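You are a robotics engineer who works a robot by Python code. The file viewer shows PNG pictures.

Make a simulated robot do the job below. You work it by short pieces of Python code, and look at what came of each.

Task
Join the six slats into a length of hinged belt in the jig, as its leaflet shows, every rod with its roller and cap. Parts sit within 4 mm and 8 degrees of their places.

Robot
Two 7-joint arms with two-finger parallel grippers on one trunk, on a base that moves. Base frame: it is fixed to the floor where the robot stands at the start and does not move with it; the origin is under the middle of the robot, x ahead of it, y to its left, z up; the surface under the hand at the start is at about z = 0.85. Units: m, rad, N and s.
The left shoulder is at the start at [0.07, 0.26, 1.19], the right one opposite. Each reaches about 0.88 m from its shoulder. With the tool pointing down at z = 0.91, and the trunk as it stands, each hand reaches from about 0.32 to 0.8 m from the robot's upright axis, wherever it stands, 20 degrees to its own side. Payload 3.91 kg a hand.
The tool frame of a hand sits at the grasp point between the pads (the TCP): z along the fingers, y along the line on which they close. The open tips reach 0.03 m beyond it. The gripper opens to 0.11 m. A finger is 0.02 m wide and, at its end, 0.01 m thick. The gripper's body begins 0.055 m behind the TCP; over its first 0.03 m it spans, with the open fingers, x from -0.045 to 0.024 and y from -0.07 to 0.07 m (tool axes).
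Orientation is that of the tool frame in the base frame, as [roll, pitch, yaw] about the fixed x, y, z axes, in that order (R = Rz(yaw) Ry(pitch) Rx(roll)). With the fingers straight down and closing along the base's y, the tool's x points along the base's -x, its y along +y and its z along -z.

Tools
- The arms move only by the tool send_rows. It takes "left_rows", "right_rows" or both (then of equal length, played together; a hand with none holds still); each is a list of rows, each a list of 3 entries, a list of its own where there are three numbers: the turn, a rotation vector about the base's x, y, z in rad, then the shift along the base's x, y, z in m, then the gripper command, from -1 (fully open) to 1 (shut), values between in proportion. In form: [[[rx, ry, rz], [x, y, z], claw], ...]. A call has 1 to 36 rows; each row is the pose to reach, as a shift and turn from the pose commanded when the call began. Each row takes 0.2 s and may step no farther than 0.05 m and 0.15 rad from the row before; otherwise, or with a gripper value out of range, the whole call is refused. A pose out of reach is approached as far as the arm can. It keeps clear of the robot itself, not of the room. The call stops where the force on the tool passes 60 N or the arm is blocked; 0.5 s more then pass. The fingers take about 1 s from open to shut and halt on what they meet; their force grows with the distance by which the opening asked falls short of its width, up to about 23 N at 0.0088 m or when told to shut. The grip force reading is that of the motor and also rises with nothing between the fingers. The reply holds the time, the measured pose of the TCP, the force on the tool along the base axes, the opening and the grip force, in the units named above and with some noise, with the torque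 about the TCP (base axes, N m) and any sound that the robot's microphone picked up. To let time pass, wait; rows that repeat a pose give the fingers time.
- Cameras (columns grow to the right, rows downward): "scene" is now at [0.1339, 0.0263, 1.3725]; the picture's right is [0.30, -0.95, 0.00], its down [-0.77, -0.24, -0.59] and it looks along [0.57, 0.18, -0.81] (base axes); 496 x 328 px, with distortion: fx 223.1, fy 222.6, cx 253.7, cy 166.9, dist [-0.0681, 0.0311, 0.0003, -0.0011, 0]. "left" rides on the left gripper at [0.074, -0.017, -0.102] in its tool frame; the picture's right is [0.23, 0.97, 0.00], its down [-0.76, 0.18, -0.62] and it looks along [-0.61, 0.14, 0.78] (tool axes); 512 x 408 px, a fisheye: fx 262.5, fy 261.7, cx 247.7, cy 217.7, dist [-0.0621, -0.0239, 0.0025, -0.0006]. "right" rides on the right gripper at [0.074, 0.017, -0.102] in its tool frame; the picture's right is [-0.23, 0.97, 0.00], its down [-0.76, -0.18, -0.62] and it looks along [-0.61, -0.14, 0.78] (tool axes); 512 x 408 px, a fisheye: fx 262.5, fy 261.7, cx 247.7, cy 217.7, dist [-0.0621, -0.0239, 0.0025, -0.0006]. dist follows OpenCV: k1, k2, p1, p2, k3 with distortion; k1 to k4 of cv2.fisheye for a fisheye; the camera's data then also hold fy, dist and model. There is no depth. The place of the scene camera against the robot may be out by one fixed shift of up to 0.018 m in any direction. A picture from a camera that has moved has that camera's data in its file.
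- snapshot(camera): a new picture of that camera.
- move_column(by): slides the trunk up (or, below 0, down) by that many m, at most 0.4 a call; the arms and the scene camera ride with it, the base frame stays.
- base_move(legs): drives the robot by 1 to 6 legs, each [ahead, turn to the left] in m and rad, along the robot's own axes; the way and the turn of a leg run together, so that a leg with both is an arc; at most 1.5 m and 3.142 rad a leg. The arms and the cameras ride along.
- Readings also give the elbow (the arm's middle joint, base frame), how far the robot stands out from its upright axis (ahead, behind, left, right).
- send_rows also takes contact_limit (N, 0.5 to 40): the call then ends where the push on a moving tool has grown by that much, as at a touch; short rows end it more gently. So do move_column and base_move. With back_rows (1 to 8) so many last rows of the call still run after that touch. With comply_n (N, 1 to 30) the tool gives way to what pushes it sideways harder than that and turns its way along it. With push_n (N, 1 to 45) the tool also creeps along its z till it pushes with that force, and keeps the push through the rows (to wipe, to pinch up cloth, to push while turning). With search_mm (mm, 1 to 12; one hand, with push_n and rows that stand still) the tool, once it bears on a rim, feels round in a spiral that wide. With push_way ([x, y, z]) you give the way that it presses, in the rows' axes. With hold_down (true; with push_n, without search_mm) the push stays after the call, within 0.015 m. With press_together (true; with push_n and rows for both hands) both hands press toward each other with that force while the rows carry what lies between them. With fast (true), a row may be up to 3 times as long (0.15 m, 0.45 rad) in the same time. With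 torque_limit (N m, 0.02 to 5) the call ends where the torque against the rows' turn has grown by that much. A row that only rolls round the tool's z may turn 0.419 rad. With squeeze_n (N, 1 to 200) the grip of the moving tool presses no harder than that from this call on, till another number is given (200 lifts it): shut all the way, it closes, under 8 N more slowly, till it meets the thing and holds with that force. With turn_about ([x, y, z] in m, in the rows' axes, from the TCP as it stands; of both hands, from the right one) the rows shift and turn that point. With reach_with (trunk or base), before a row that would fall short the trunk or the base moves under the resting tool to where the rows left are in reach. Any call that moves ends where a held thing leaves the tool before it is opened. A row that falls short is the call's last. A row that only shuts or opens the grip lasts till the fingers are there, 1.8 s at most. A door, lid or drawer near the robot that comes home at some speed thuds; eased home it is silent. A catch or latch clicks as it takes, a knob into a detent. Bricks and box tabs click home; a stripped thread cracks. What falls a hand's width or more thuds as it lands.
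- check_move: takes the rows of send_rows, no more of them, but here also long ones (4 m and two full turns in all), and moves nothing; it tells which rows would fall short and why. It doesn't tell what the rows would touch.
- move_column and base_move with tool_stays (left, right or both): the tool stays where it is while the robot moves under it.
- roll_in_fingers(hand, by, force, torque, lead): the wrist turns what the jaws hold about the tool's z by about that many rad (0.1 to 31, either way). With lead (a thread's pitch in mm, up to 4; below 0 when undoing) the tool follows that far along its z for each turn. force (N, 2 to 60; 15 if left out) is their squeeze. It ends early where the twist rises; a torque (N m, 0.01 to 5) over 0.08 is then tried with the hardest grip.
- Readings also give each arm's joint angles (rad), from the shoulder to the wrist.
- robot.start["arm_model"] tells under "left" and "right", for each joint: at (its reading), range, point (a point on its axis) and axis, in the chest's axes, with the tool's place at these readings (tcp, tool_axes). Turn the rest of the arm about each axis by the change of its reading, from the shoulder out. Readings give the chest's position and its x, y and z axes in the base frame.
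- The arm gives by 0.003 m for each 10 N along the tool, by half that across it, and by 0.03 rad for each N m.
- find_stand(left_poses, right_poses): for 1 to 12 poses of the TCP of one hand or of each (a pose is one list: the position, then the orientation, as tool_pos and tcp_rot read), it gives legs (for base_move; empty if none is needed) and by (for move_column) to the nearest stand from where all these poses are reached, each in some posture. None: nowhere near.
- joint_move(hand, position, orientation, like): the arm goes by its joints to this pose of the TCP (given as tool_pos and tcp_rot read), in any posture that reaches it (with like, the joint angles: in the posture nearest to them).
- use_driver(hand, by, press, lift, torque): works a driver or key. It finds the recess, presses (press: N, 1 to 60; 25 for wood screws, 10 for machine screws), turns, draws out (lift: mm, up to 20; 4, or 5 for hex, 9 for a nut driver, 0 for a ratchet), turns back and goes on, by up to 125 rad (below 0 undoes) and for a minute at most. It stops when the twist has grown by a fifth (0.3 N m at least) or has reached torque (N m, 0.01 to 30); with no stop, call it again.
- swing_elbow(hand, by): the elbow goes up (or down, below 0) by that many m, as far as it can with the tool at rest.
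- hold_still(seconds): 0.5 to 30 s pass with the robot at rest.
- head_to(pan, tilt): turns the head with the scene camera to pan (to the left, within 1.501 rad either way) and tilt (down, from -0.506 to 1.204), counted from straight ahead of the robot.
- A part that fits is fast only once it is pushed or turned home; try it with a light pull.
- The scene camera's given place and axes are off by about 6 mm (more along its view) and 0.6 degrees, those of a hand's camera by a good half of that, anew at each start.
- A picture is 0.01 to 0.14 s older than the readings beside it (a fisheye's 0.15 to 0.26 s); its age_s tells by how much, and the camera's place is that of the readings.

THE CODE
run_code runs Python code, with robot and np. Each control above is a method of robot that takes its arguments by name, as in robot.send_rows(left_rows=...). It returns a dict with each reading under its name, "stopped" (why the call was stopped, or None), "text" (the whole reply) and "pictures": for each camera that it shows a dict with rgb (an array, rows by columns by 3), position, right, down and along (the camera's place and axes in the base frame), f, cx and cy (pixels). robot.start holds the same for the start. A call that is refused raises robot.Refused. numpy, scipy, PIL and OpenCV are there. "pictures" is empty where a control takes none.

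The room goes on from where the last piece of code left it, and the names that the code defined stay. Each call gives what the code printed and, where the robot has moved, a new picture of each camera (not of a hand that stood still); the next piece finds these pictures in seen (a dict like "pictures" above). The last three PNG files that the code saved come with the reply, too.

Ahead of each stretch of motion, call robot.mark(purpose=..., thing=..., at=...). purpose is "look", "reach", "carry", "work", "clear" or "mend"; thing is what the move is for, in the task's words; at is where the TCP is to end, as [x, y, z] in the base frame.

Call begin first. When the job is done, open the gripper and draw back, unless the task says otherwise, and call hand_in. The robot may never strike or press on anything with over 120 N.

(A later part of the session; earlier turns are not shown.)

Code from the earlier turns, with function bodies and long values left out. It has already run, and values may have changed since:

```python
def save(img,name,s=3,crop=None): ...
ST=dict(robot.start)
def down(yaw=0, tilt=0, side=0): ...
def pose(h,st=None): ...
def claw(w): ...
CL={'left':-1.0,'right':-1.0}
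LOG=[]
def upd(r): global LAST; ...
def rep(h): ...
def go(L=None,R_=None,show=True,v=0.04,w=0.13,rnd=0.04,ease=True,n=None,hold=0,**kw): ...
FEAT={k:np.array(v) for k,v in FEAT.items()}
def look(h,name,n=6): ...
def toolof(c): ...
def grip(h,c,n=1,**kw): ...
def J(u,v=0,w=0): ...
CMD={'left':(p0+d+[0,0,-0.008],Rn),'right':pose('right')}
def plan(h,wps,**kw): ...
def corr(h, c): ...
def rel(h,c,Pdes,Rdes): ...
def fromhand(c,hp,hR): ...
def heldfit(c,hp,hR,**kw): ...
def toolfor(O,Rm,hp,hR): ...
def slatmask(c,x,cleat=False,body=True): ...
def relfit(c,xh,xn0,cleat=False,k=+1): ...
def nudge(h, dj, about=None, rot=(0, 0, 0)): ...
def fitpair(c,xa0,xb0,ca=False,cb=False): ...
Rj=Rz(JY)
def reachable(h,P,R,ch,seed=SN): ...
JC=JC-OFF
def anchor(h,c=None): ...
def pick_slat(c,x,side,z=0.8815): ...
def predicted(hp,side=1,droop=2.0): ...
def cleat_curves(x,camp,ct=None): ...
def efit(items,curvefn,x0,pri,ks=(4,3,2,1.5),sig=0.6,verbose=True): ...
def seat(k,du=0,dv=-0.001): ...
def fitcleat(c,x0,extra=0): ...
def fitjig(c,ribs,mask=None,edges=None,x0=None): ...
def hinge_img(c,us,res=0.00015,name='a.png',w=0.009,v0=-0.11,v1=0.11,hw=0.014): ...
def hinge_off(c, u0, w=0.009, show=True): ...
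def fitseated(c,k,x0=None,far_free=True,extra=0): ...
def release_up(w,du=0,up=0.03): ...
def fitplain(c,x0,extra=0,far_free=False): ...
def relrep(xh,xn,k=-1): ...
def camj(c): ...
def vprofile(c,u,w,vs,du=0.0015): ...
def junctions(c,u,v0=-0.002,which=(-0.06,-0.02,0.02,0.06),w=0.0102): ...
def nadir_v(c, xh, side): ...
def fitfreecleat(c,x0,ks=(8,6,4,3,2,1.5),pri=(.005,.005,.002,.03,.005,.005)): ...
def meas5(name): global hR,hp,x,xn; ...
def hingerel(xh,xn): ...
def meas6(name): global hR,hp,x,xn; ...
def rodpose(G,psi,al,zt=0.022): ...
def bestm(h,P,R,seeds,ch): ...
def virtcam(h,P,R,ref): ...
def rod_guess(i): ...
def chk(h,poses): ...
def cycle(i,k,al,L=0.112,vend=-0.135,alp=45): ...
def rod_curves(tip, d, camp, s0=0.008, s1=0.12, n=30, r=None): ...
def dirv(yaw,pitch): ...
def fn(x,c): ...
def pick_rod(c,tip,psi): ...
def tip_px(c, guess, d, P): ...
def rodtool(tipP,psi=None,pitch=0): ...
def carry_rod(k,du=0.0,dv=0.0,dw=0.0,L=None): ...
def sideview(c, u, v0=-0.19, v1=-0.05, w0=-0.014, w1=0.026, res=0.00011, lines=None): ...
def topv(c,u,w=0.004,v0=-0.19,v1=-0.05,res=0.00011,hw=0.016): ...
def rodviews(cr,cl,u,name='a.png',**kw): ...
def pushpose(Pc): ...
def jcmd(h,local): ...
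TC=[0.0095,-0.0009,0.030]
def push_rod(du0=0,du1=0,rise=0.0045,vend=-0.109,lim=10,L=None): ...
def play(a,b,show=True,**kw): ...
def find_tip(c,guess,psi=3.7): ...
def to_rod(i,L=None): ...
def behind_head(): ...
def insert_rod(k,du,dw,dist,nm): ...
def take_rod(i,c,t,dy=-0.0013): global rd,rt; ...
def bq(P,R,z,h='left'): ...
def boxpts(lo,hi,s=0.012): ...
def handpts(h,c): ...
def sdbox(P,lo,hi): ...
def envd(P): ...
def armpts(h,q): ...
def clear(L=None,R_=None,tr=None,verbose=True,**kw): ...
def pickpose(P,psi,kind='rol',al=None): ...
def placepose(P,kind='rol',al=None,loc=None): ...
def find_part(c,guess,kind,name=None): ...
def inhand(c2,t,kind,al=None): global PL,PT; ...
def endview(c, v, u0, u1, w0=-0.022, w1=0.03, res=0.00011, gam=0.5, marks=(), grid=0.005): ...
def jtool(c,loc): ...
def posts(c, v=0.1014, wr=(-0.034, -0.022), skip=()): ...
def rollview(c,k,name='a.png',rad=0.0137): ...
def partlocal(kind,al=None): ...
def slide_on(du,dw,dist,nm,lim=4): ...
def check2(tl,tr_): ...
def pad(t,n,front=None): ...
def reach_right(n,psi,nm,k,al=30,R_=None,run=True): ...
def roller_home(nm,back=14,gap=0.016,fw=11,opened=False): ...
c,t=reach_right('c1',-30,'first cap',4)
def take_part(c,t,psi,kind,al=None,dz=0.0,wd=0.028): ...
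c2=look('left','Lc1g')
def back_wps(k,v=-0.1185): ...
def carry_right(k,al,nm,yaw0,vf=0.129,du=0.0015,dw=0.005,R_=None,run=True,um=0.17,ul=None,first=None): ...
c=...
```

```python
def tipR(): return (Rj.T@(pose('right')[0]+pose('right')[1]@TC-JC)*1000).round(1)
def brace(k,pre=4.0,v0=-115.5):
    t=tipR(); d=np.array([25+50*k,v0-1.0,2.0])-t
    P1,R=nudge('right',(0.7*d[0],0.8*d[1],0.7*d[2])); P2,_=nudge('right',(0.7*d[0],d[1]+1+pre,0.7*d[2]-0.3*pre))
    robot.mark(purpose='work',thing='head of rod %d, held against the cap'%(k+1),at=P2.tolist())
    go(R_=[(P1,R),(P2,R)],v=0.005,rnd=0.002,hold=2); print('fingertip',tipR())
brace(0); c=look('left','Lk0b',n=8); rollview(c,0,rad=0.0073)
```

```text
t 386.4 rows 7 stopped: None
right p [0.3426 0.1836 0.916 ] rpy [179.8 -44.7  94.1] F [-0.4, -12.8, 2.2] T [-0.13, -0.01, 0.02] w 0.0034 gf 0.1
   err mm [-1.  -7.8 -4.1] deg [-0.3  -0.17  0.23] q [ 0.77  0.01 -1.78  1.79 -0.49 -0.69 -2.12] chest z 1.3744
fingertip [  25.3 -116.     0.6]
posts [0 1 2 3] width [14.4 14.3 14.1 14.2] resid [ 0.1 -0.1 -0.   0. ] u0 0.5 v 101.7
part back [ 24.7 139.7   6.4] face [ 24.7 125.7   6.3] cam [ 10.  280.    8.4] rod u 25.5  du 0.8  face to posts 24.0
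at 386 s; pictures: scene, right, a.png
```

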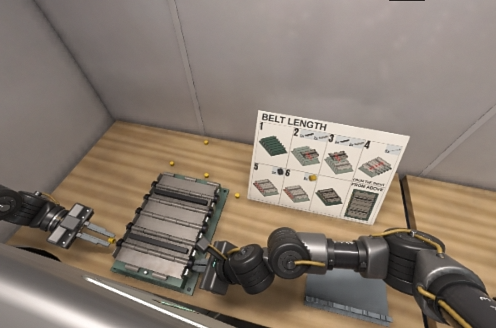

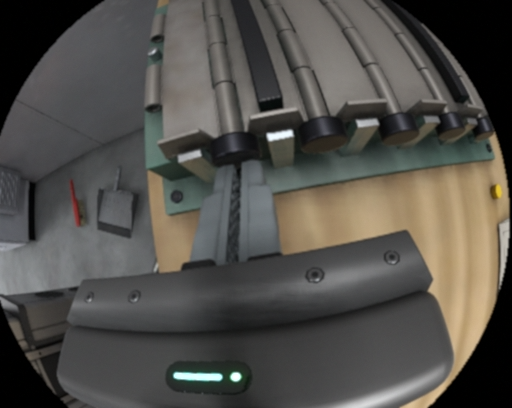

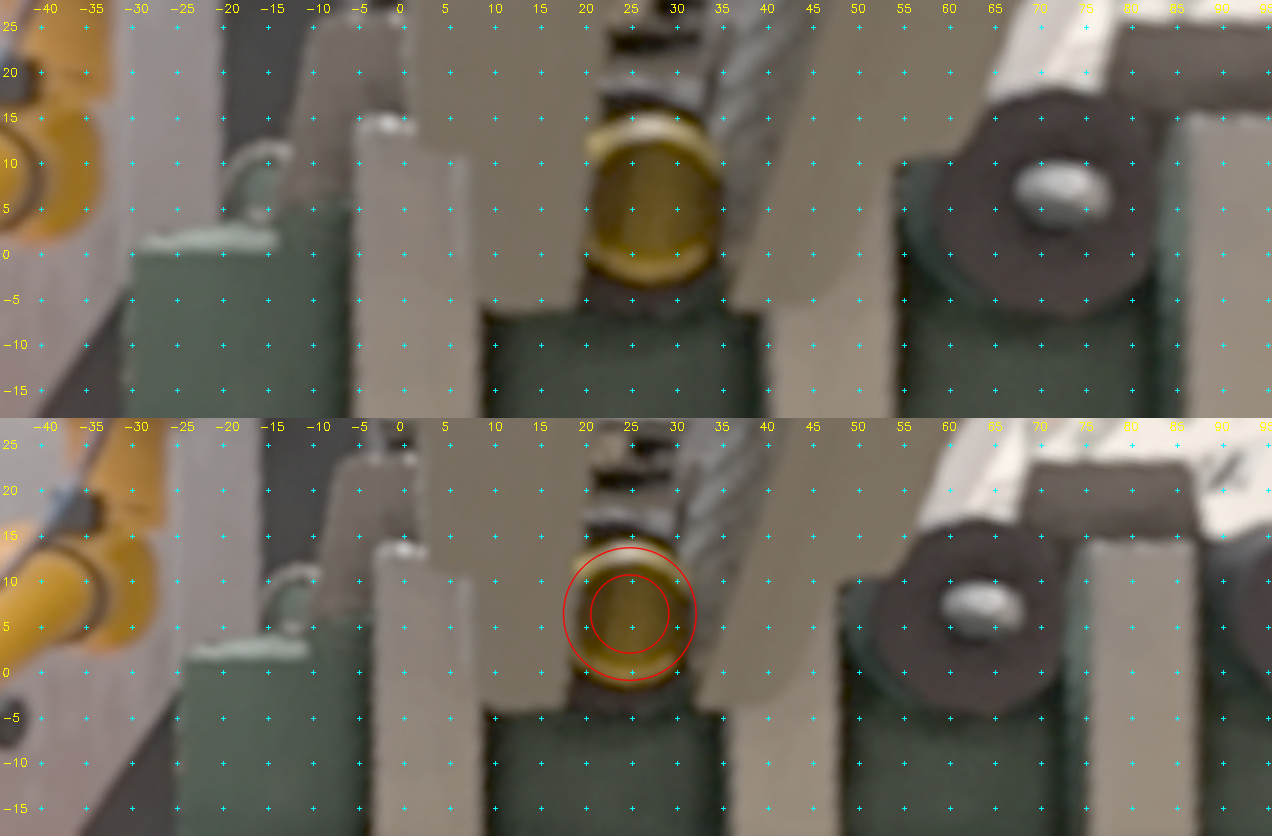

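```python
y0=pose('left')[0].copy()
P,R=nudge('left',(0.2,-23,0))
robot.mark(purpose='work',thing='first cap, pressed onto its rod',at=P.tolist())
go(L=[(P,R)],v=0.003,contact_limit=10,ease=False); print(LAST['text']); print('travel',(Rj.T@(pose('left')[0]-y0)*1000).round(1),'right tip',tipR())
c=look('left','Lk0c',n=8); rollview(c,0,rad=0.0073)
```

```text
t 388.6 rows 8 stopped: stopped in row 8 (left hand): the force on the tool changed by as much as was asked; the commanded pose now li
heard: snap
left p [0.3223 0.4715 0.919 ] rpy [-179.9   59.6   94. ] F [-0.1, -0.9, 3.0] T [-0.07, 0.01, 0.06] w 0.0138 gf 23.0
   err mm [-1.9  5.8  1.3] deg [0.41 0.07 0.24] q [ 0.85  1.45 -2.14  1.56 -0.05  0.95  0.27] chest z 1.3745
clock: 388.6
left_tool_pos: [0.3223, 0.4715, 0.919]
left_tcp_rot: [-3.14, 1.04, 1.641]
left_contact_force: [-0.1, -0.9, 3.0]
left_wrist_torque: [-0.07, 0.01, 0.06]
left_grip_width: 0.0138
left_finger_force: 23.0
left_joint angles: [0.846, 1.449, -2.14, 1.56, -0.051, 0.951, 0.271]
left_elbow: [0.2258, 0.6344, 1.3143]
right_tool_pos: [0.3425, 0.1835, 0.9162]
right_tcp_rot: [3.137, -0.777, 1.644]
right_contact_force: [-0.1, -3.3, 0.4]
right_wrist_torque: [-0.02, -0.01, -0.04]
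right_grip_width: 0.0034
right_finger_force: 0.0
right_joint angles: [0.771, 0.012, -1.785, 1.792, -0.496, -0.689, -2.121]
right_elbow: [0.4454, -0.2349, 1.097]
left joints allow a turn about the tool's z of: [3.316, -2.793]
trunk travel left (down, up): [-0.885, 0.055]
robot x, y, heading: [0.1168, -0.0001, -0.003]
stands out: [0.409, 0.284, 0.69, 0.323]
chest position: [0.1168, -0.0009, 1.3745]
chest axes: [[1.0, 0.0016, 0.0], [-0.0016, 1.0, 0.0006], [0.0, -0.0006, 1.0]]
head pan, tilt: [0.3, 0.935]
heard: snap
stopped in row 8 (left hand): the force on the tool changed by as much as was asked; the commanded pose now lies on the row's line, as far along as the tool got
travel [ -0.5 -14.1   0.9] right tip [  25.1 -116.2    0.7]
posts [0 1 2 3 4] width [14.3 14.2 14.2 14.4 14.7] resid [ 0.2 -0.1 -0.1 -0.1  0.2] u0 1.6 v 103.1
part back [ 25.9 124.9   6.1] face [ 26.  110.9   6. ] cam [ 10.1 265.1   8.1] rod u 26.6  du 0.6  face to posts 7.7
at 392 s; pictures: scene, left, a.png
```

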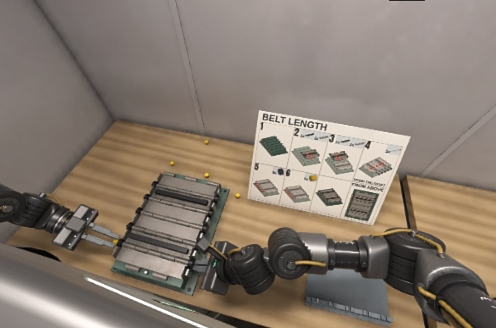

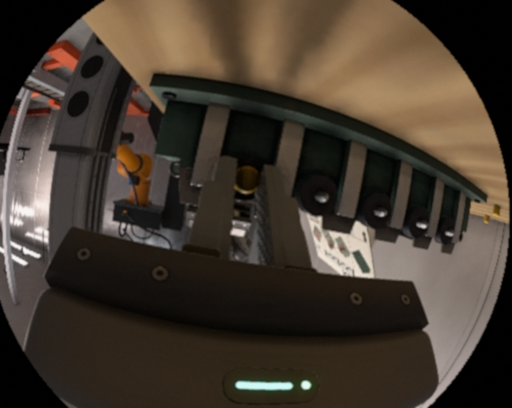

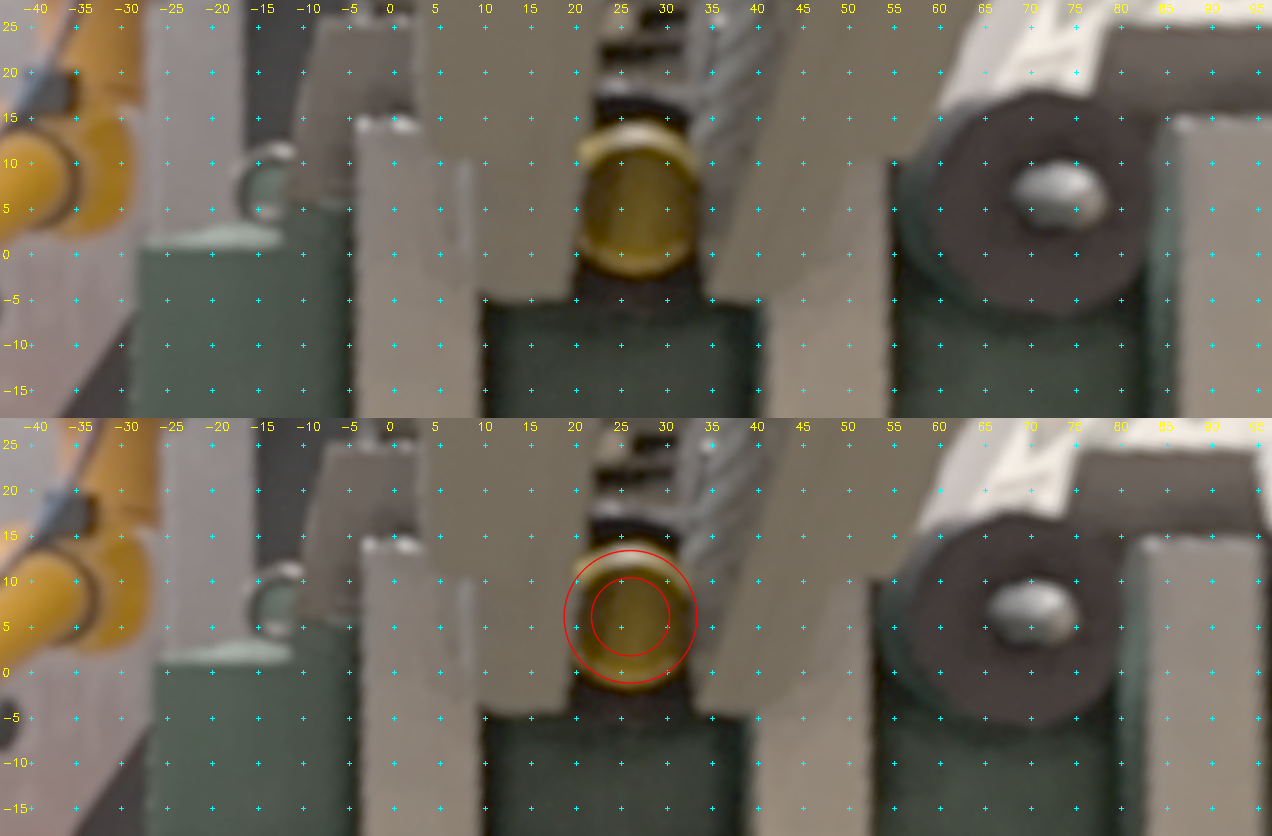

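```python
def try_pull(nm,d=3.0):
    anchor('left'); y0=pose('left')[0].copy(); f0=np.array(ST['left_contact_force']); P,R=nudge('left',(0,d,0))
    robot.mark(purpose='work',thing=nm+', tried with a light pull',at=P.tolist())
    play([(P,R,1.0)]*3,None,show=False); f=np.array(ST['left_contact_force']); m=(Rj.T@(pose('left')[0]-y0)*1000)
    print('pull: moved',m.round(1),'force',f,'before',f0,'w',ST['left_grip_width'],[l for l in LAST['text'].split('\n') if 'heard' in l],LAST['stopped']); return m[1],f[1]
try_pull('first cap',3.5)
```

```text
pull: moved [-0.   2.6 -0.9] force [ 0.4 -2.3  2.9] before [-0.1 -0.9  3. ] w 0.0138 ['heard: pop'] None
at 394 s; pictures: scene, left
```

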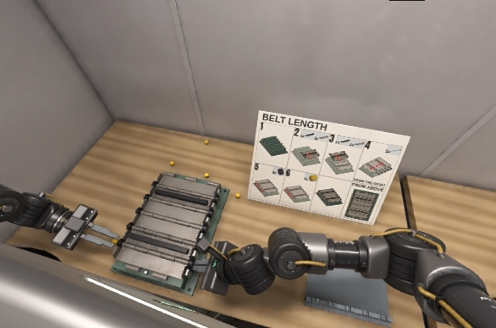

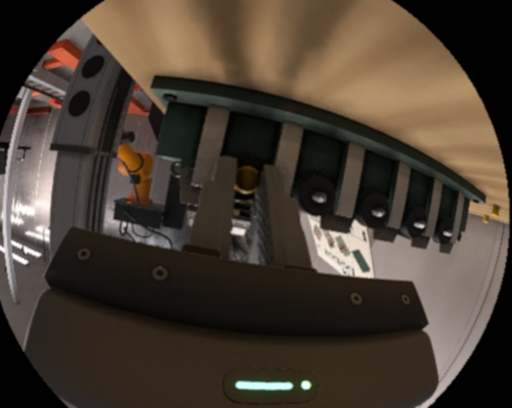

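```python
def heard(): return [l for l in LAST['text'].split('\n') if 'heard' in l]
anchor('right'); anchor('left'); y1=pose('left')[0].copy()
Pr,Rr=nudge('right',(0,4.0,-1.0)); P,R=nudge('left',(0,-5.0,0.2))
robot.mark(purpose='mend',thing='first cap, pressed on again',at=P.tolist())
pl=CMD['left'][0]
play([(pl,R,1.0),(pl*0.6+P*0.4,R,1.0),(pl*0.3+P*0.7,R,1.0),(P,R,1.0),(P,R,1.0),(P,R,1.0)],[((Pr+CMD['right'][0])/2,Rr,CL['right'])]+[(Pr,Rr,CL['right'])]*5)
print('travel since start',(Rj.T@(pose('left')[0]-y0)*1000).round(1),'right tip',tipR())
c=look('left','Lk0d',n=8); rollview(c,0,rad=0.0073)
```

```text
t 396.1 rows 6 stopped: None
left p [0.3223 0.4722 0.9195] rpy [-179.9   59.7   94. ] F [0.6, -0.5, -0.3] T [-0.02, -0.02, 0.01] w 0.0138 gf 22.9
   err mm [-0.1  3.1  1.2] deg [0.29 0.07 0.19] q [ 0.84  1.45 -2.14  1.55 -0.05  0.96  0.27] chest z 1.3751
right p [0.3431 0.1844 0.9147] rpy [179.7 -44.2  94.2] F [1.0, -11.4, -0.1] T [-0.2, -0.01, -0.01] w 0.0034 gf 0.1
   err mm [ 0.9 -3.1 -0.5] deg [-0.75 -0.24  0.31] q [ 0.77  0.01 -1.78  1.78 -0.5  -0.69 -2.12] chest z 1.3751
travel since start [ -0.5 -13.4   1.4] right tip [  25.8 -115.4   -1. ]
posts [0 1 2 3 4] width [14.3 14.1 14.1 14.3 14.6] resid [ 0. -0. -0.  0.  0.] u0 1.7 v 102.3
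part back [ 25.7 125.4   6.5] face [ 25.7 111.4   6.4] cam [ 10.5 265.7   8.5] rod u 26.7  du 1.0  face to posts 9.1
at 399 s; pictures: scene, a.png
```

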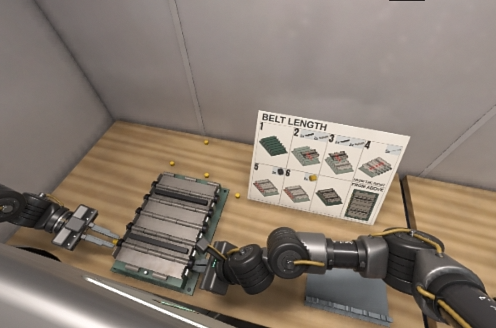

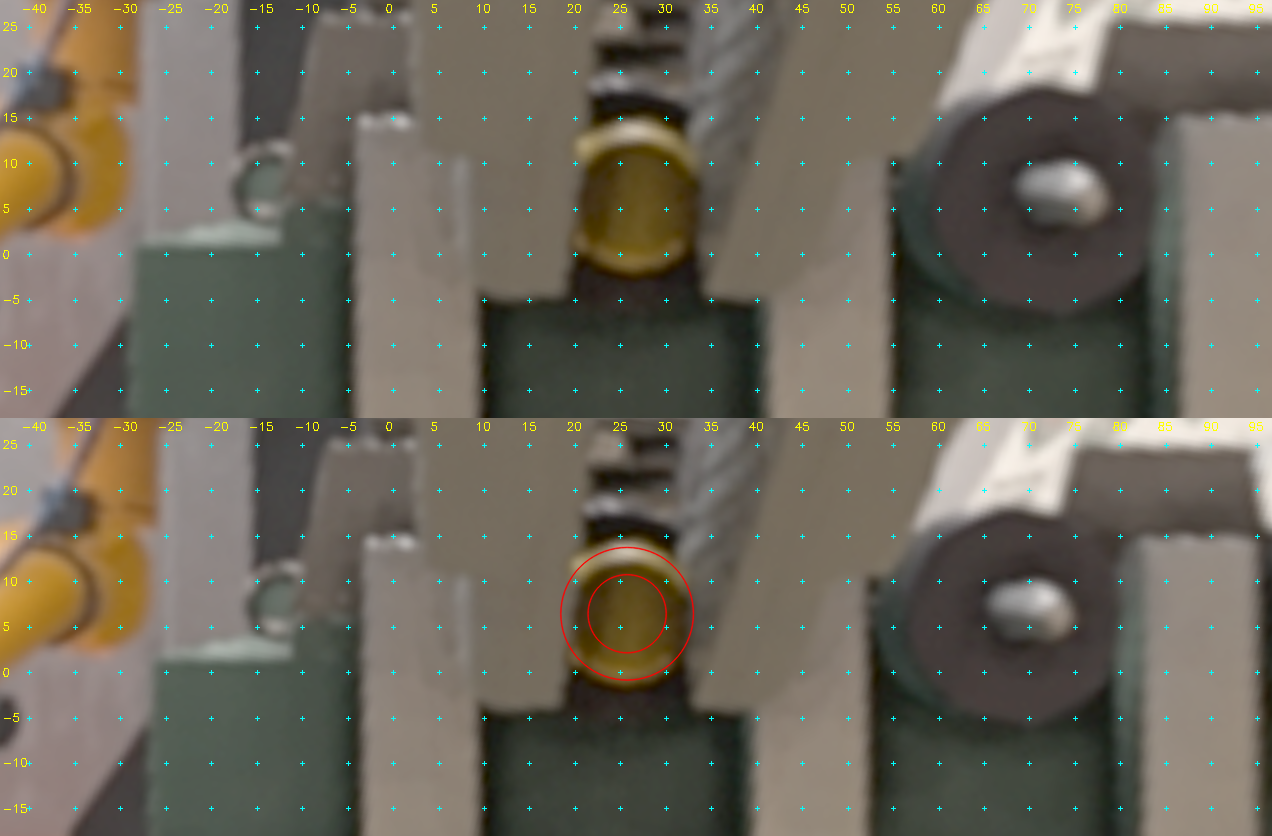

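```python
pl=CMD['left'][0]; P,R=nudge('left',(0,-4.5,-0.5))
play([(pl*0.67+P*0.33,R,1.0),(pl*0.33+P*0.67,R,1.0),(P,R,1.0),(P,R,1.0),(P,R,1.0)],None); rep('right')
print('travel since start',(Rj.T@(pose('left')[0]-y0)*1000).round(1),'right tip',tipR())
c=look('left','Lk0e',n=8); rollview(c,0,rad=0.0073)
```

```text
t 400.3 rows 5 stopped: None
left p [0.322  0.4708 0.9188] rpy [179.9  59.5  94. ] F [0.4, 6.4, 2.6] T [0.01, -0.01, 0.02] w 0.0138 gf 23.1
   err mm [-0.7  6.2  1. ] deg [ 0.47 -0.01  0.4 ] q [ 0.84  1.45 -2.13  1.56 -0.05  0.95  0.27] chest z 1.3747
right p [0.343  0.1844 0.9144] rpy [179.8 -44.1  94.3] F [0.4, -12.4, 0.8] T [-0.16, -0.02, 0.0] w 0.0034 gf 0.1
travel since start [ -0.9 -14.8   0.7] right tip [  25.6 -115.4   -1.3]
posts [0 1 2 3] width [14.4 14.1 14.1 14.4] resid [ 0.  -0.1 -0.   0. ] u0 1.0 v 102.5
part back [ 25.1 123.8   5.2] face [ 25.1 109.8   5.1] cam [  9.6 264.    7.4] rod u 26.0  du 0.9  face to posts 7.3
at 400 s; pictures: scene, a.png
```

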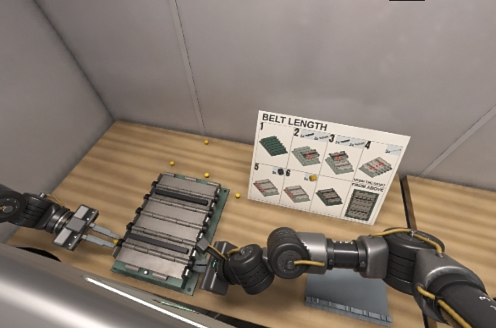

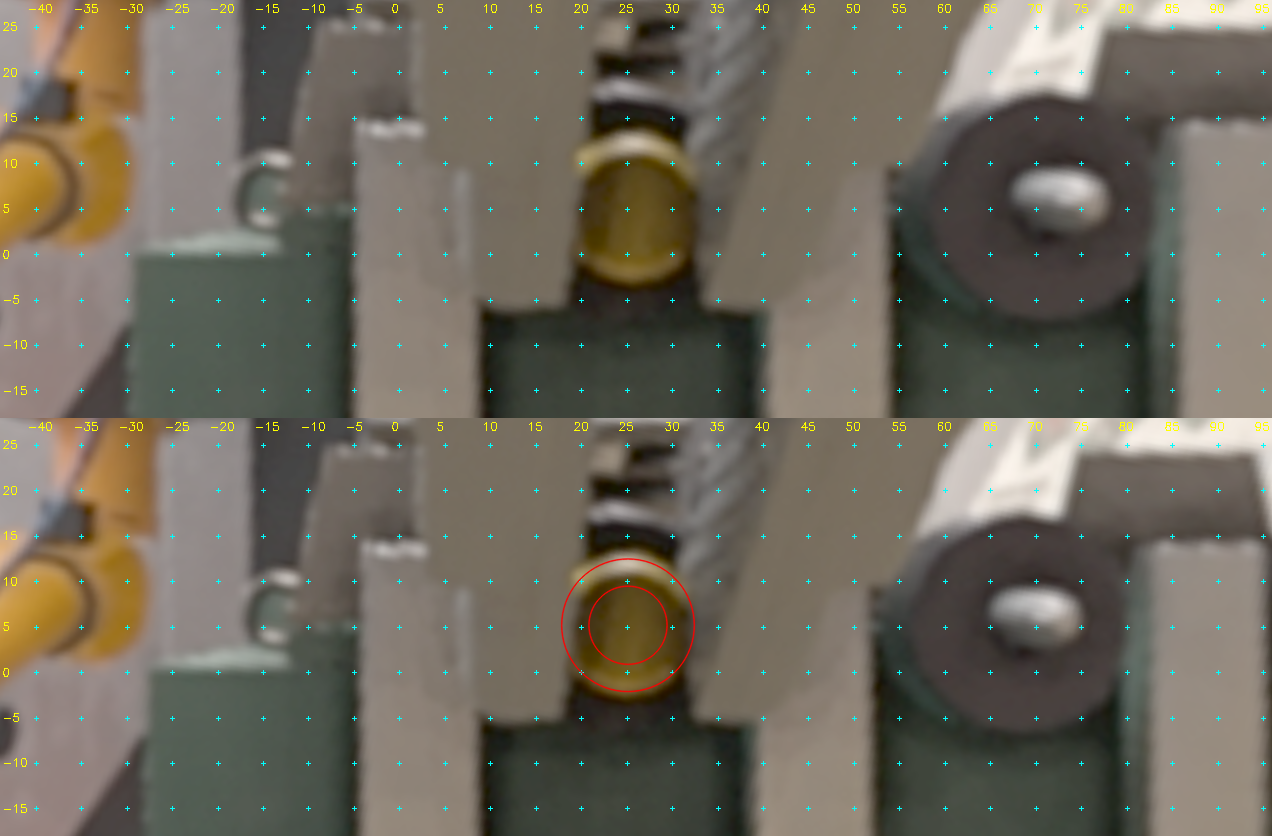

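```python
pl=CMD['left'][0]; P,R=nudge('left',(0.2,-2.5,0))
play([(pl*0.5+P*0.5,R,1.0),(P,R,1.0),(P,R,1.0),(P,R,1.0)],None); rep('right')
print('travel since start',(Rj.T@(pose('left')[0]-y0)*1000).round(1),'right tip',tipR())
c=look('left','Lk0f',n=8); rollview(c,0,rad=0.0073)
```

```text
t 401.2 rows 4 stopped: None
left p [0.322  0.4707 0.9188] rpy [-179.9   59.6   94.1] F [0.8, 10.4, 4.4] T [0.02, 0.03, 0.02] w 0.0138 gf 22.9
   err mm [-1.1  8.6  1. ] deg [0.41 0.07 0.3 ] q [ 0.84  1.45 -2.13  1.57 -0.05  0.94  0.27] chest z 1.3747
right p [0.343  0.1844 0.9144] rpy [179.7 -44.1  94.2] F [0.5, -14.3, 1.2] T [-0.19, -0.01, 0.0] w 0.0034 gf 0.0
travel since start [ -0.9 -14.9   0.7] right tip [  25.7 -115.4   -1.3]
posts [0 1 2 3] width [14.3 14.1 14.1 14.3] resid [ 0.1 -0.1 -0.   0.1] u0 1.7 v 102.2
part back [ 25.7 123.1   4.6] face [ 25.8 109.1   4.5] cam [  9.7 263.3   6.9] rod u 26.7  du 0.9  face to posts 6.9
at 402 s; pictures: scene, a.png
```

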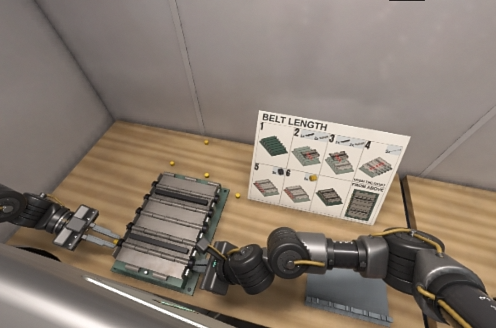

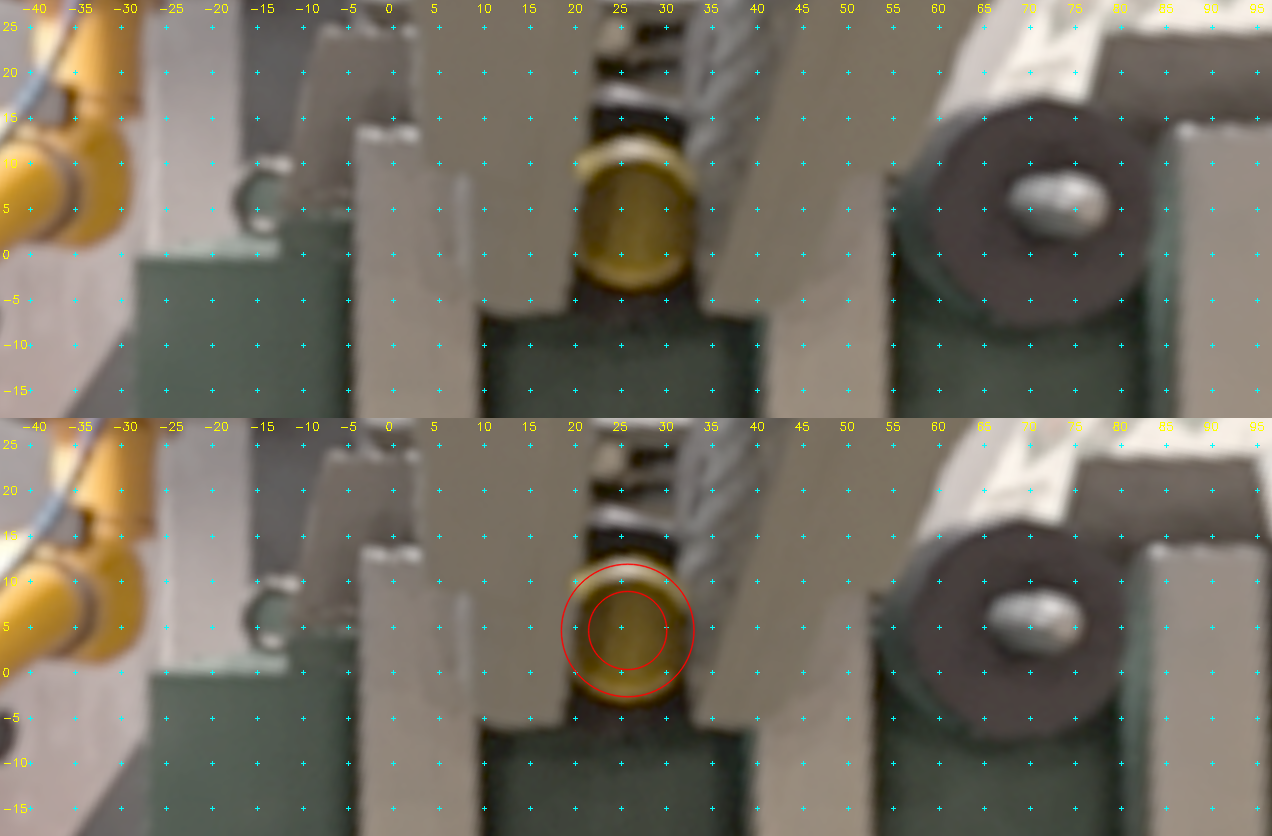

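```python
pl=CMD['left'][0]; P,R=nudge('left',(0.2,-2.8,1.5)); pr=CMD['right'][0]; Pr,Rr=nudge('right',(0,2.0,0.3))
play([(pl*0.5+P*0.5,R,1.0),(P,R,1.0),(P,R,1.0),(P,R,1.0)],[(Pr,Rr,CL['right'])]*4)
print('travel since start',(Rj.T@(pose('left')[0]-y0)*1000).round(1),'right tip',tipR())
c=look('left','Lk0g',n=8); rollview(c,0,rad=0.0073)
```

```text
t 403.1 rows 4 stopped: None
left p [0.323  0.4694 0.9199] rpy [-179.8   59.    94.1] F [-1.0, 15.1, -0.3] T [0.16, 0.01, 0.0] w 0.0138 gf 23.2
   err mm [-0.5 10.   0.6] deg [0.98 0.17 0.26] q [ 0.85  1.46 -2.13  1.58 -0.07  0.93  0.26] chest z 1.3742
right p [0.3426 0.1844 0.9142] rpy [179.7 -43.8  94.2] F [0.6, -18.0, 0.2] T [-0.29, -0.03, 0.0] w 0.0034 gf 0.0
   err mm [ 0.5 -5.1 -1.3] deg [-1.21 -0.27  0.31] q [ 0.77  0.   -1.78  1.78 -0.51 -0.69 -2.11] chest z 1.3742
travel since start [  0.1 -16.2   1.8] right tip [  25.3 -115.5   -1.7]
posts [0 1 2 3] width [14.3 14.1 14.1 14.3] resid [ 0.  -0.1 -0.   0. ] u0 1.2 v 102.3
part back [ 25.7 123.4   6.6] face [ 25.8 109.4   6.4] cam [ 10.  263.6  10.1] rod u 26.2  du 0.4  face to posts 7.0
at 403 s; pictures: scene, a.png
```

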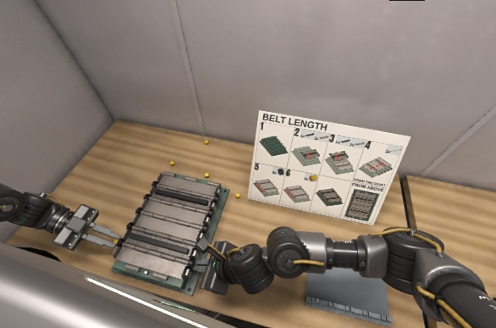

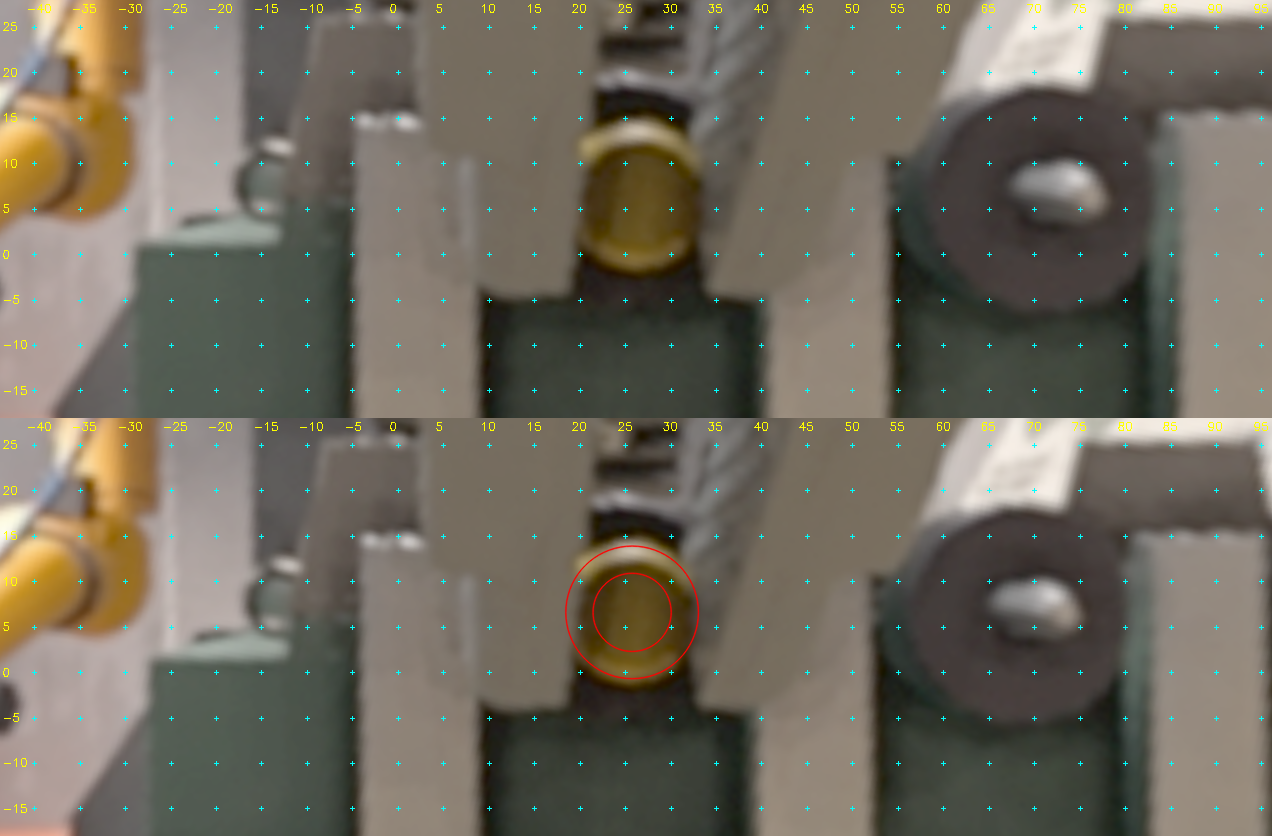

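```python
r=robot.snapshot(camera='left'); print(r['text'][:600]); print([k for k in r])
print([(l.get('clock'),l.get('heard')) for l in LOG[-9:]])
```

```text
taken
['stopped', 'text', 'taken', 'pictures']
[(379.0, None), (384.9, None), (386.4, None), (388.6, 'snap'), (393.3, 'pop'), (396.1, None), (400.3, None), (401.2, None), (403.1, None)]
at 403 s; pictures: none, as the robot has not moved
```

```python
P,R=nudge('left',(0.2,21,-0.8)); Pr,Rr=nudge('right',(0,-1.0,0))
robot.mark(purpose='mend',thing='first cap, drawn off to be pressed on afresh',at=P.tolist())
go(L=[(P,R)],v=0.005,hold=2); rep('right')
print('travel since start',(Rj.T@(pose('left')[0]-y0)*1000).round(1),'right tip',tipR())
c=look('left','Lk0h',n=8); rollview(c,0,rad=0.0073)
```

```text
t 404.8 rows 8 stopped: None
left p [0.3238 0.4839 0.9178] rpy [-179.9   59.6   93.9] F [-0.8, 0.3, 0.1] T [0.0, 0.0, 0.01] w 0.0138 gf 22.7
   err mm [ 1.5  3.6 -0.7] deg [0.41 0.1  0.08] q [ 0.83  1.44 -2.13  1.51 -0.05  1.    0.26] chest z 1.3742
right p [0.3433 0.1843 0.9154] rpy [179.7 -44.1  94.1] F [1.3, -15.4, 0.6] T [-0.2, 0.0, 0.01] w 0.0034 gf 0.0
travel since start [ 1.8 -1.8 -0.3] right tip [  26.1 -115.6   -0.4]
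posts [0 1 2 3 4] width [14.4 14.3 14.2 14.3 14.6] resid [ 0.1 -0.1 -0.1 -0.   0.1] u0 1.5 v 102.8
part back [ 26.8 137.1   6.4] face [ 26.8 123.1   6.4] cam [ 11.3 277.3   8.1] rod u 26.5  du -0.3  face to posts 20.2
at 406 s; pictures: scene, left, a.png
```

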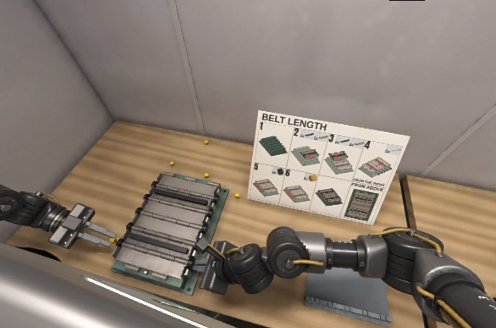

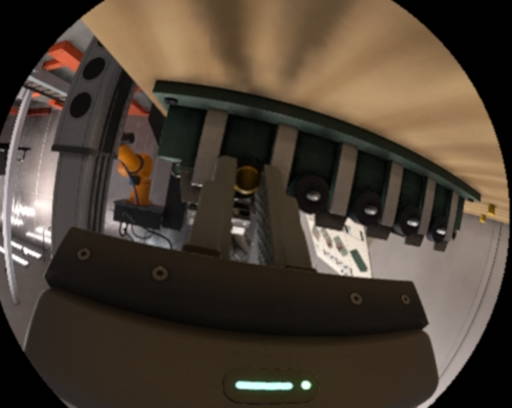

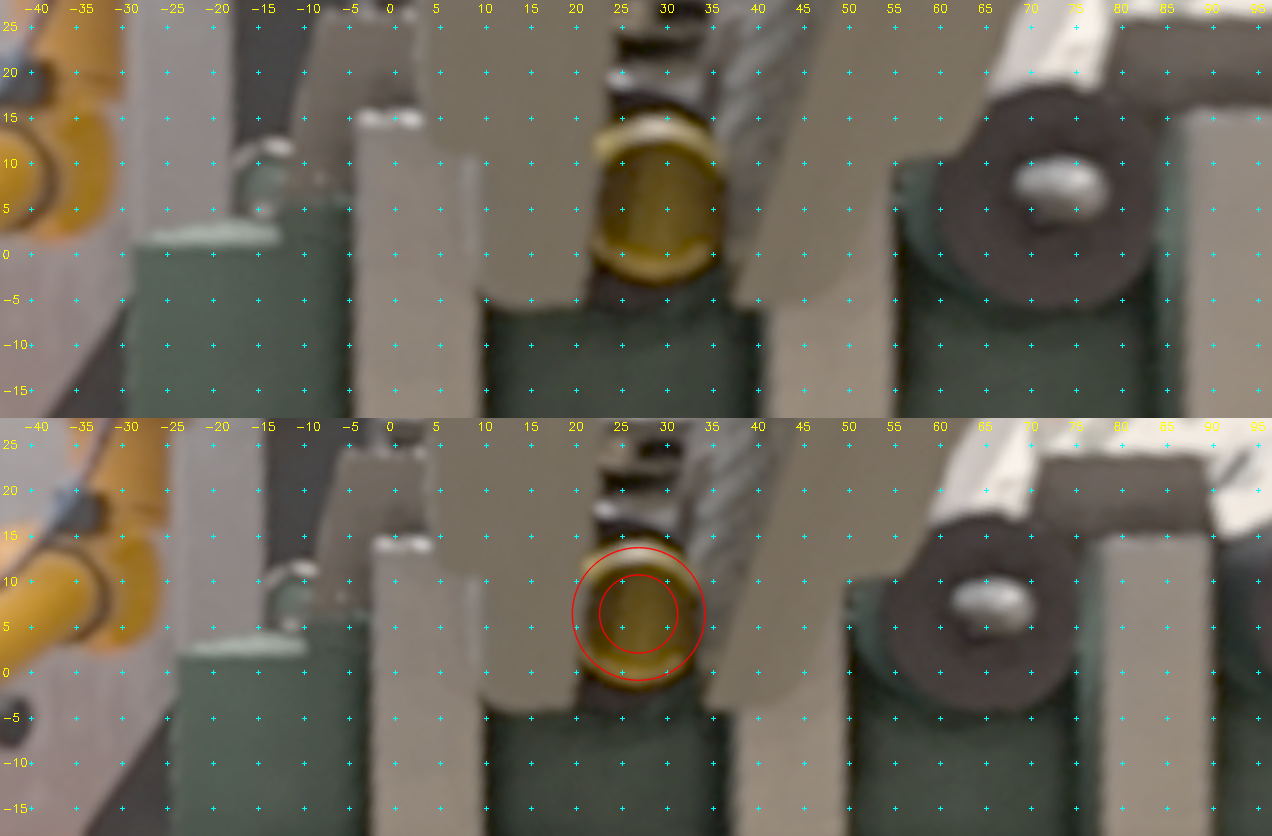

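```python
y1=pose('left')[0].copy()
P1,R=nudge('left',(-1.0,-2.5,0.3)); P,_=nudge('left',(-1.0,-15,0.3)); P2,_=nudge('left',(-1.0,-23.5,1.5))
robot.mark(purpose='work',thing='first cap, pressed onto its rod',at=P.tolist())
go(L=[(P1,R),(P,R),(P2,R)],v=0.003,rnd=0.001,contact_limit=11,ease=False); rep('right'); print('travel',(Rj.T@(pose('left')[0]-y1)*1000).round(1),'right tip',tipR())
c=look('left','Lk0i',n=8); rollview(c,0,rad=0.0073)
```

```text
t 408.0 rows 8 stopped: stopped in row 7 (left hand): the force on the tool changed by as much as was asked; the commanded pose now li
heard: snap
left p [0.3214 0.471  0.9191] rpy [-179.9   59.7   93.9] F [0.1, 0.0, 2.5] T [-0.02, 0.0, 0.08] w 0.0138 gf 22.9
   err mm [-1.4 14.2 -0.9] deg [0.29 0.09 0.08] q [ 0.83  1.45 -2.11  1.56 -0.06  0.96  0.27] chest z 1.3745
right p [0.3429 0.1841 0.9151] rpy [179.7 -43.7  94.2] F [0.5, -2.5, -0.2] T [-0.07, 0.02, 0.02] w 0.0034 gf 0.1
travel [ -3.2 -12.7   1.3] right tip [  25.6 -115.8   -0.8]
posts [0 1 2 3 4] width [14.4 14.3 14.2 14.5 14.7] resid [ 0.1 -0.1 -0.1 -0.   0.1] u0 2.2 v 103.7
part back [ 26.7 125.7   7.3] face [ 26.7 111.7   7.2] cam [ 11.  265.9   8.6] rod u 27.2  du 0.4  face to posts 7.9
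at 409 s; pictures: scene, left, a.png
```

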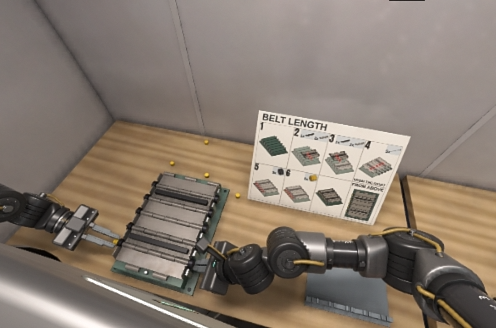

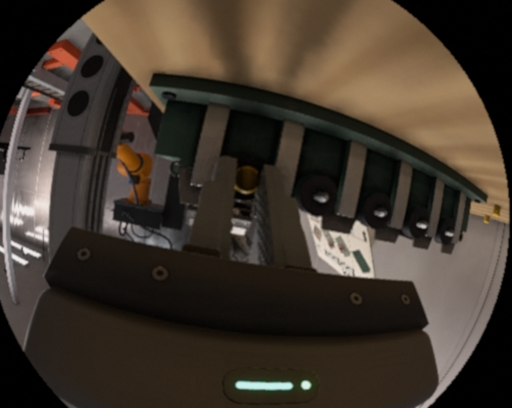

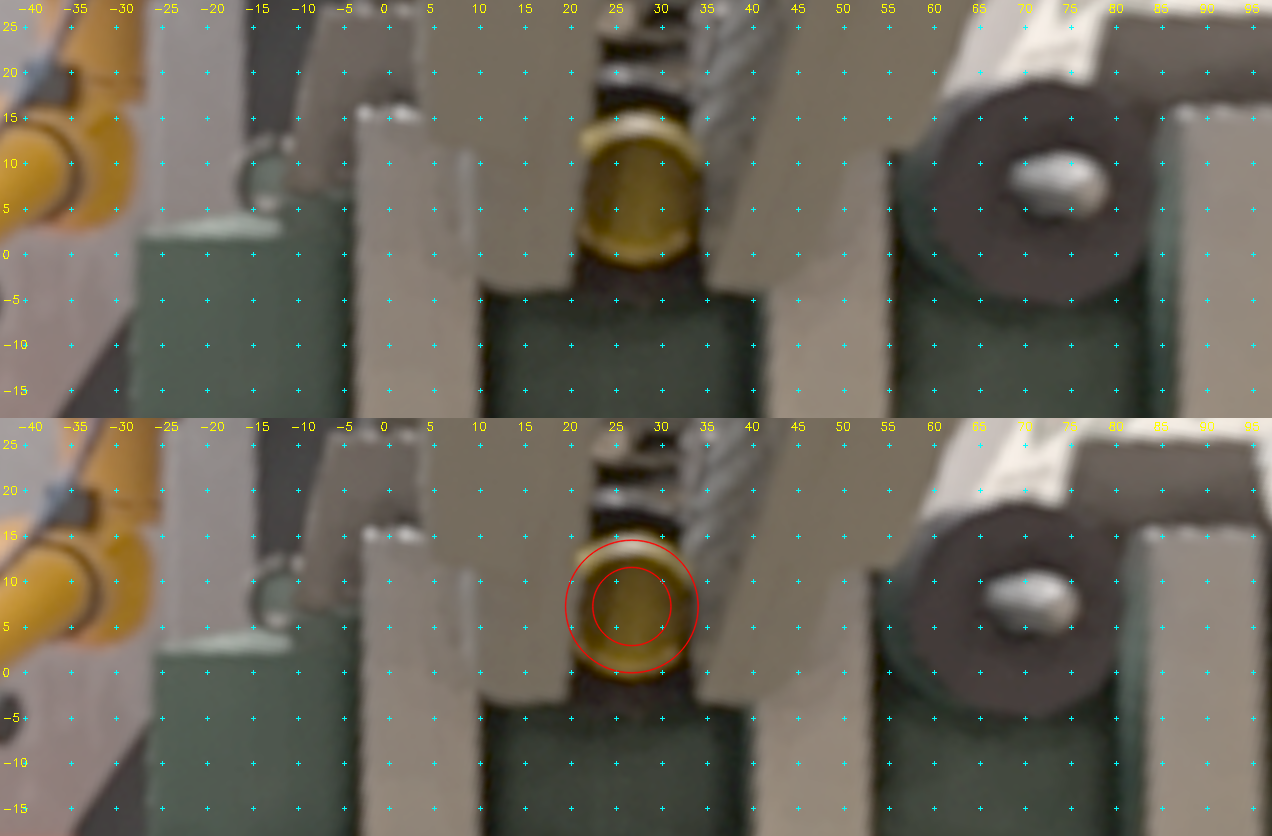

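```python
def let_go(nm):
    robot.mark(purpose='clear',thing=nm,at=pose('left')[0].tolist())
    grip('left',claw(0.024)); print('heard',heard()); anchor('right'); anchor('left')
let_go('first cap'); c=look('left','Lk0j',n=8); rollview(c,0,rad=0.0073)
FEAT['c2']=np.array([0.5955,0.181,0.856])
for ps in (30,35): reach_right('c2',ps,'second cap',0,run=False)
```

```text
t 410.6 stopped None
left p [0.3215 0.4694 0.9169] rpy [-179.9   59.7   94. ] F [0.7, 0.3, -0.2] T [-0.02, 0.02, 0.03] w 0.0237 gf 0.0
heard []
posts [0 1 2 3] width [14.2 14.  13.9 14.2] resid [ 0.1 -0.1 -0.1  0.1] u0 -0.1 v 100.6
part back [ 24.4 122.4   6.8] face [ 24.5 108.4   6.8] cam [  8.6 262.6   8.4] rod u 24.9  du 0.4  face to posts 7.8
19 rows; tight: left ik -29@10, left finger-jig -3@0, left finger-leaflet 12@18, left body-jig 25@18, hand-hand 4@13, Rhand-Larm 4@13
  left q end [ 1.39  0.12 -2.25  1.82 -1.31 -0.74  0.81] min margin [1.22 0.46 0.04 0.04 0.15 1.02 1.43] max step 1.15
left hand would fall short: row 10, 11, 12, 13, 14 (row 10: joint 4 at its end (1 is at the shoulder); short by 0.025 m and 0.087 rad; another posture of the arm reaches the last pose; with reach_with the robot looks for a place from which the rows are in reach)
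19 rows; tight: left ik -28@10, left finger-jig -3@0, left finger-leaflet 12@18, hand-hand 3@13, Rhand-Larm 5@13
  left q end [ 1.4   0.08 -2.27  1.79 -1.33 -0.68  0.91] min margin [1.22 0.45 0.04 0.04 0.14 1.02 1.37] max step 1.05
left hand would fall short: row 10, 11, 12, 13, 14 (row 10: joint 4 at its end (1 is at the shoulder); short by 0.025 m and 0.087 rad; another posture of the arm reaches the last pose; with reach_with the robot looks for a place from which the rows are in reach)
at 411 s; pictures: scene, left, a.png
```

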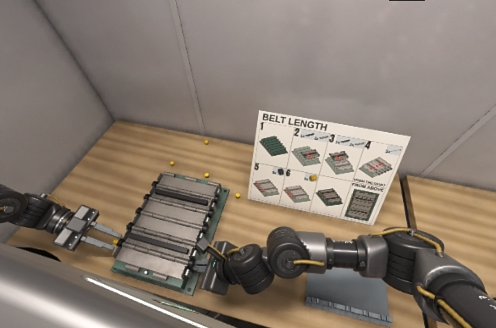

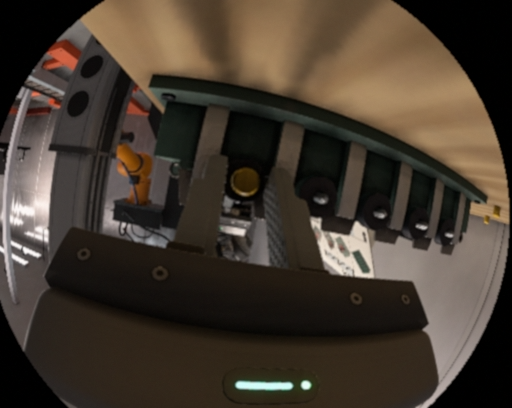

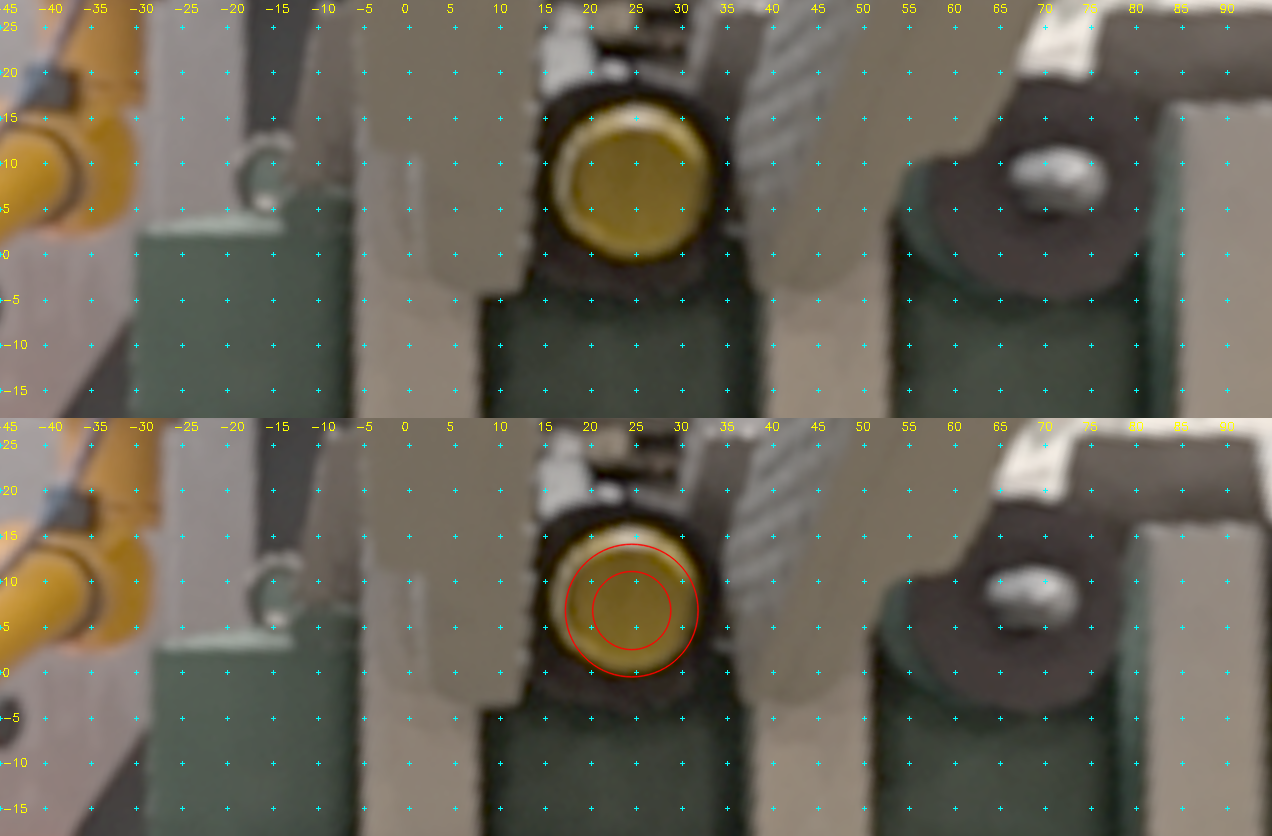

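```python
def reach_right(n,psi,nm,k,al=30,R_=None,run=True,um=None,ul=None,w=None):
    kind='rol' if n[0]=='r' else 'cap'; w=w or (0.044 if kind=='rol' else 0.032)
    anchor('left'); p0,R0=CMD['left']; P,R=pickpose(FEAT[n],psi,kind,al); H=P+[0,0,0.03]; y1=psi+180; u=0.025+0.05*k
    wl=[(p0+Rj@[0,0.028,0.010],R0),(J(ul or u+0.01,0.145,0.10),down(258,22),claw(0.03)),(J(um or 0.5*u+0.10,-0.06,0.095),down(0.7*y1+0.3*273.7,-16),claw(w)),(H+[-0.005,0.0,0.04],R,claw(w)),(H,R,claw(w))]
    tl=plan('left',wl,rnd=0.03,w=0.14); tr_=R_ and pad(plan('right',R_,rnd=0.03,w=0.14),len(tl))
    out=clear(tr=(tl+[(P,R,claw(0.026))],tr_ and tr_+[tr_[-1]])); print({k:round(v[0]*1000) for k,v in out.items() if k in('hand-hand','arm-arm','Lhand-Rarm','Rhand-Larm')})
    if check2(tl+[(P,R,0)],tr_ and tr_+[tr_[-1]]) and run:
        robot.mark(purpose='reach',thing=nm,at=P.tolist())
        play(tl+[tl[-1]]*2,tr_ and tr_+[tr_[-1]]*2); c=look('left','L'+n+'h'); t=find_part(c,FEAT[n],kind,'b.png'); print(t); return c,t
reach_right('c2',33,'second cap',0,run=False,um=0.245,ul=0.13,w=0.03)
```

```text
19 rows; tight: left finger-table 3@18, left finger-jig -4@0, left finger-leaflet 10@18, left body-jig 10@18, left body-leaflet 27@18, left cam-table 29@0, hand-hand 30@18
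  left q end [ 1.31  0.12 -2.22  1.71 -1.3  -0.77  0.77] min margin [1.39 0.48 0.28 0.35 0.12 1.02 2.01] max step 0.21
{'hand-hand': 30, 'arm-arm': 45, 'Lhand-Rarm': 50, 'Rhand-Larm': 31}
every row is in reach
at 411 s; pictures: scene
```

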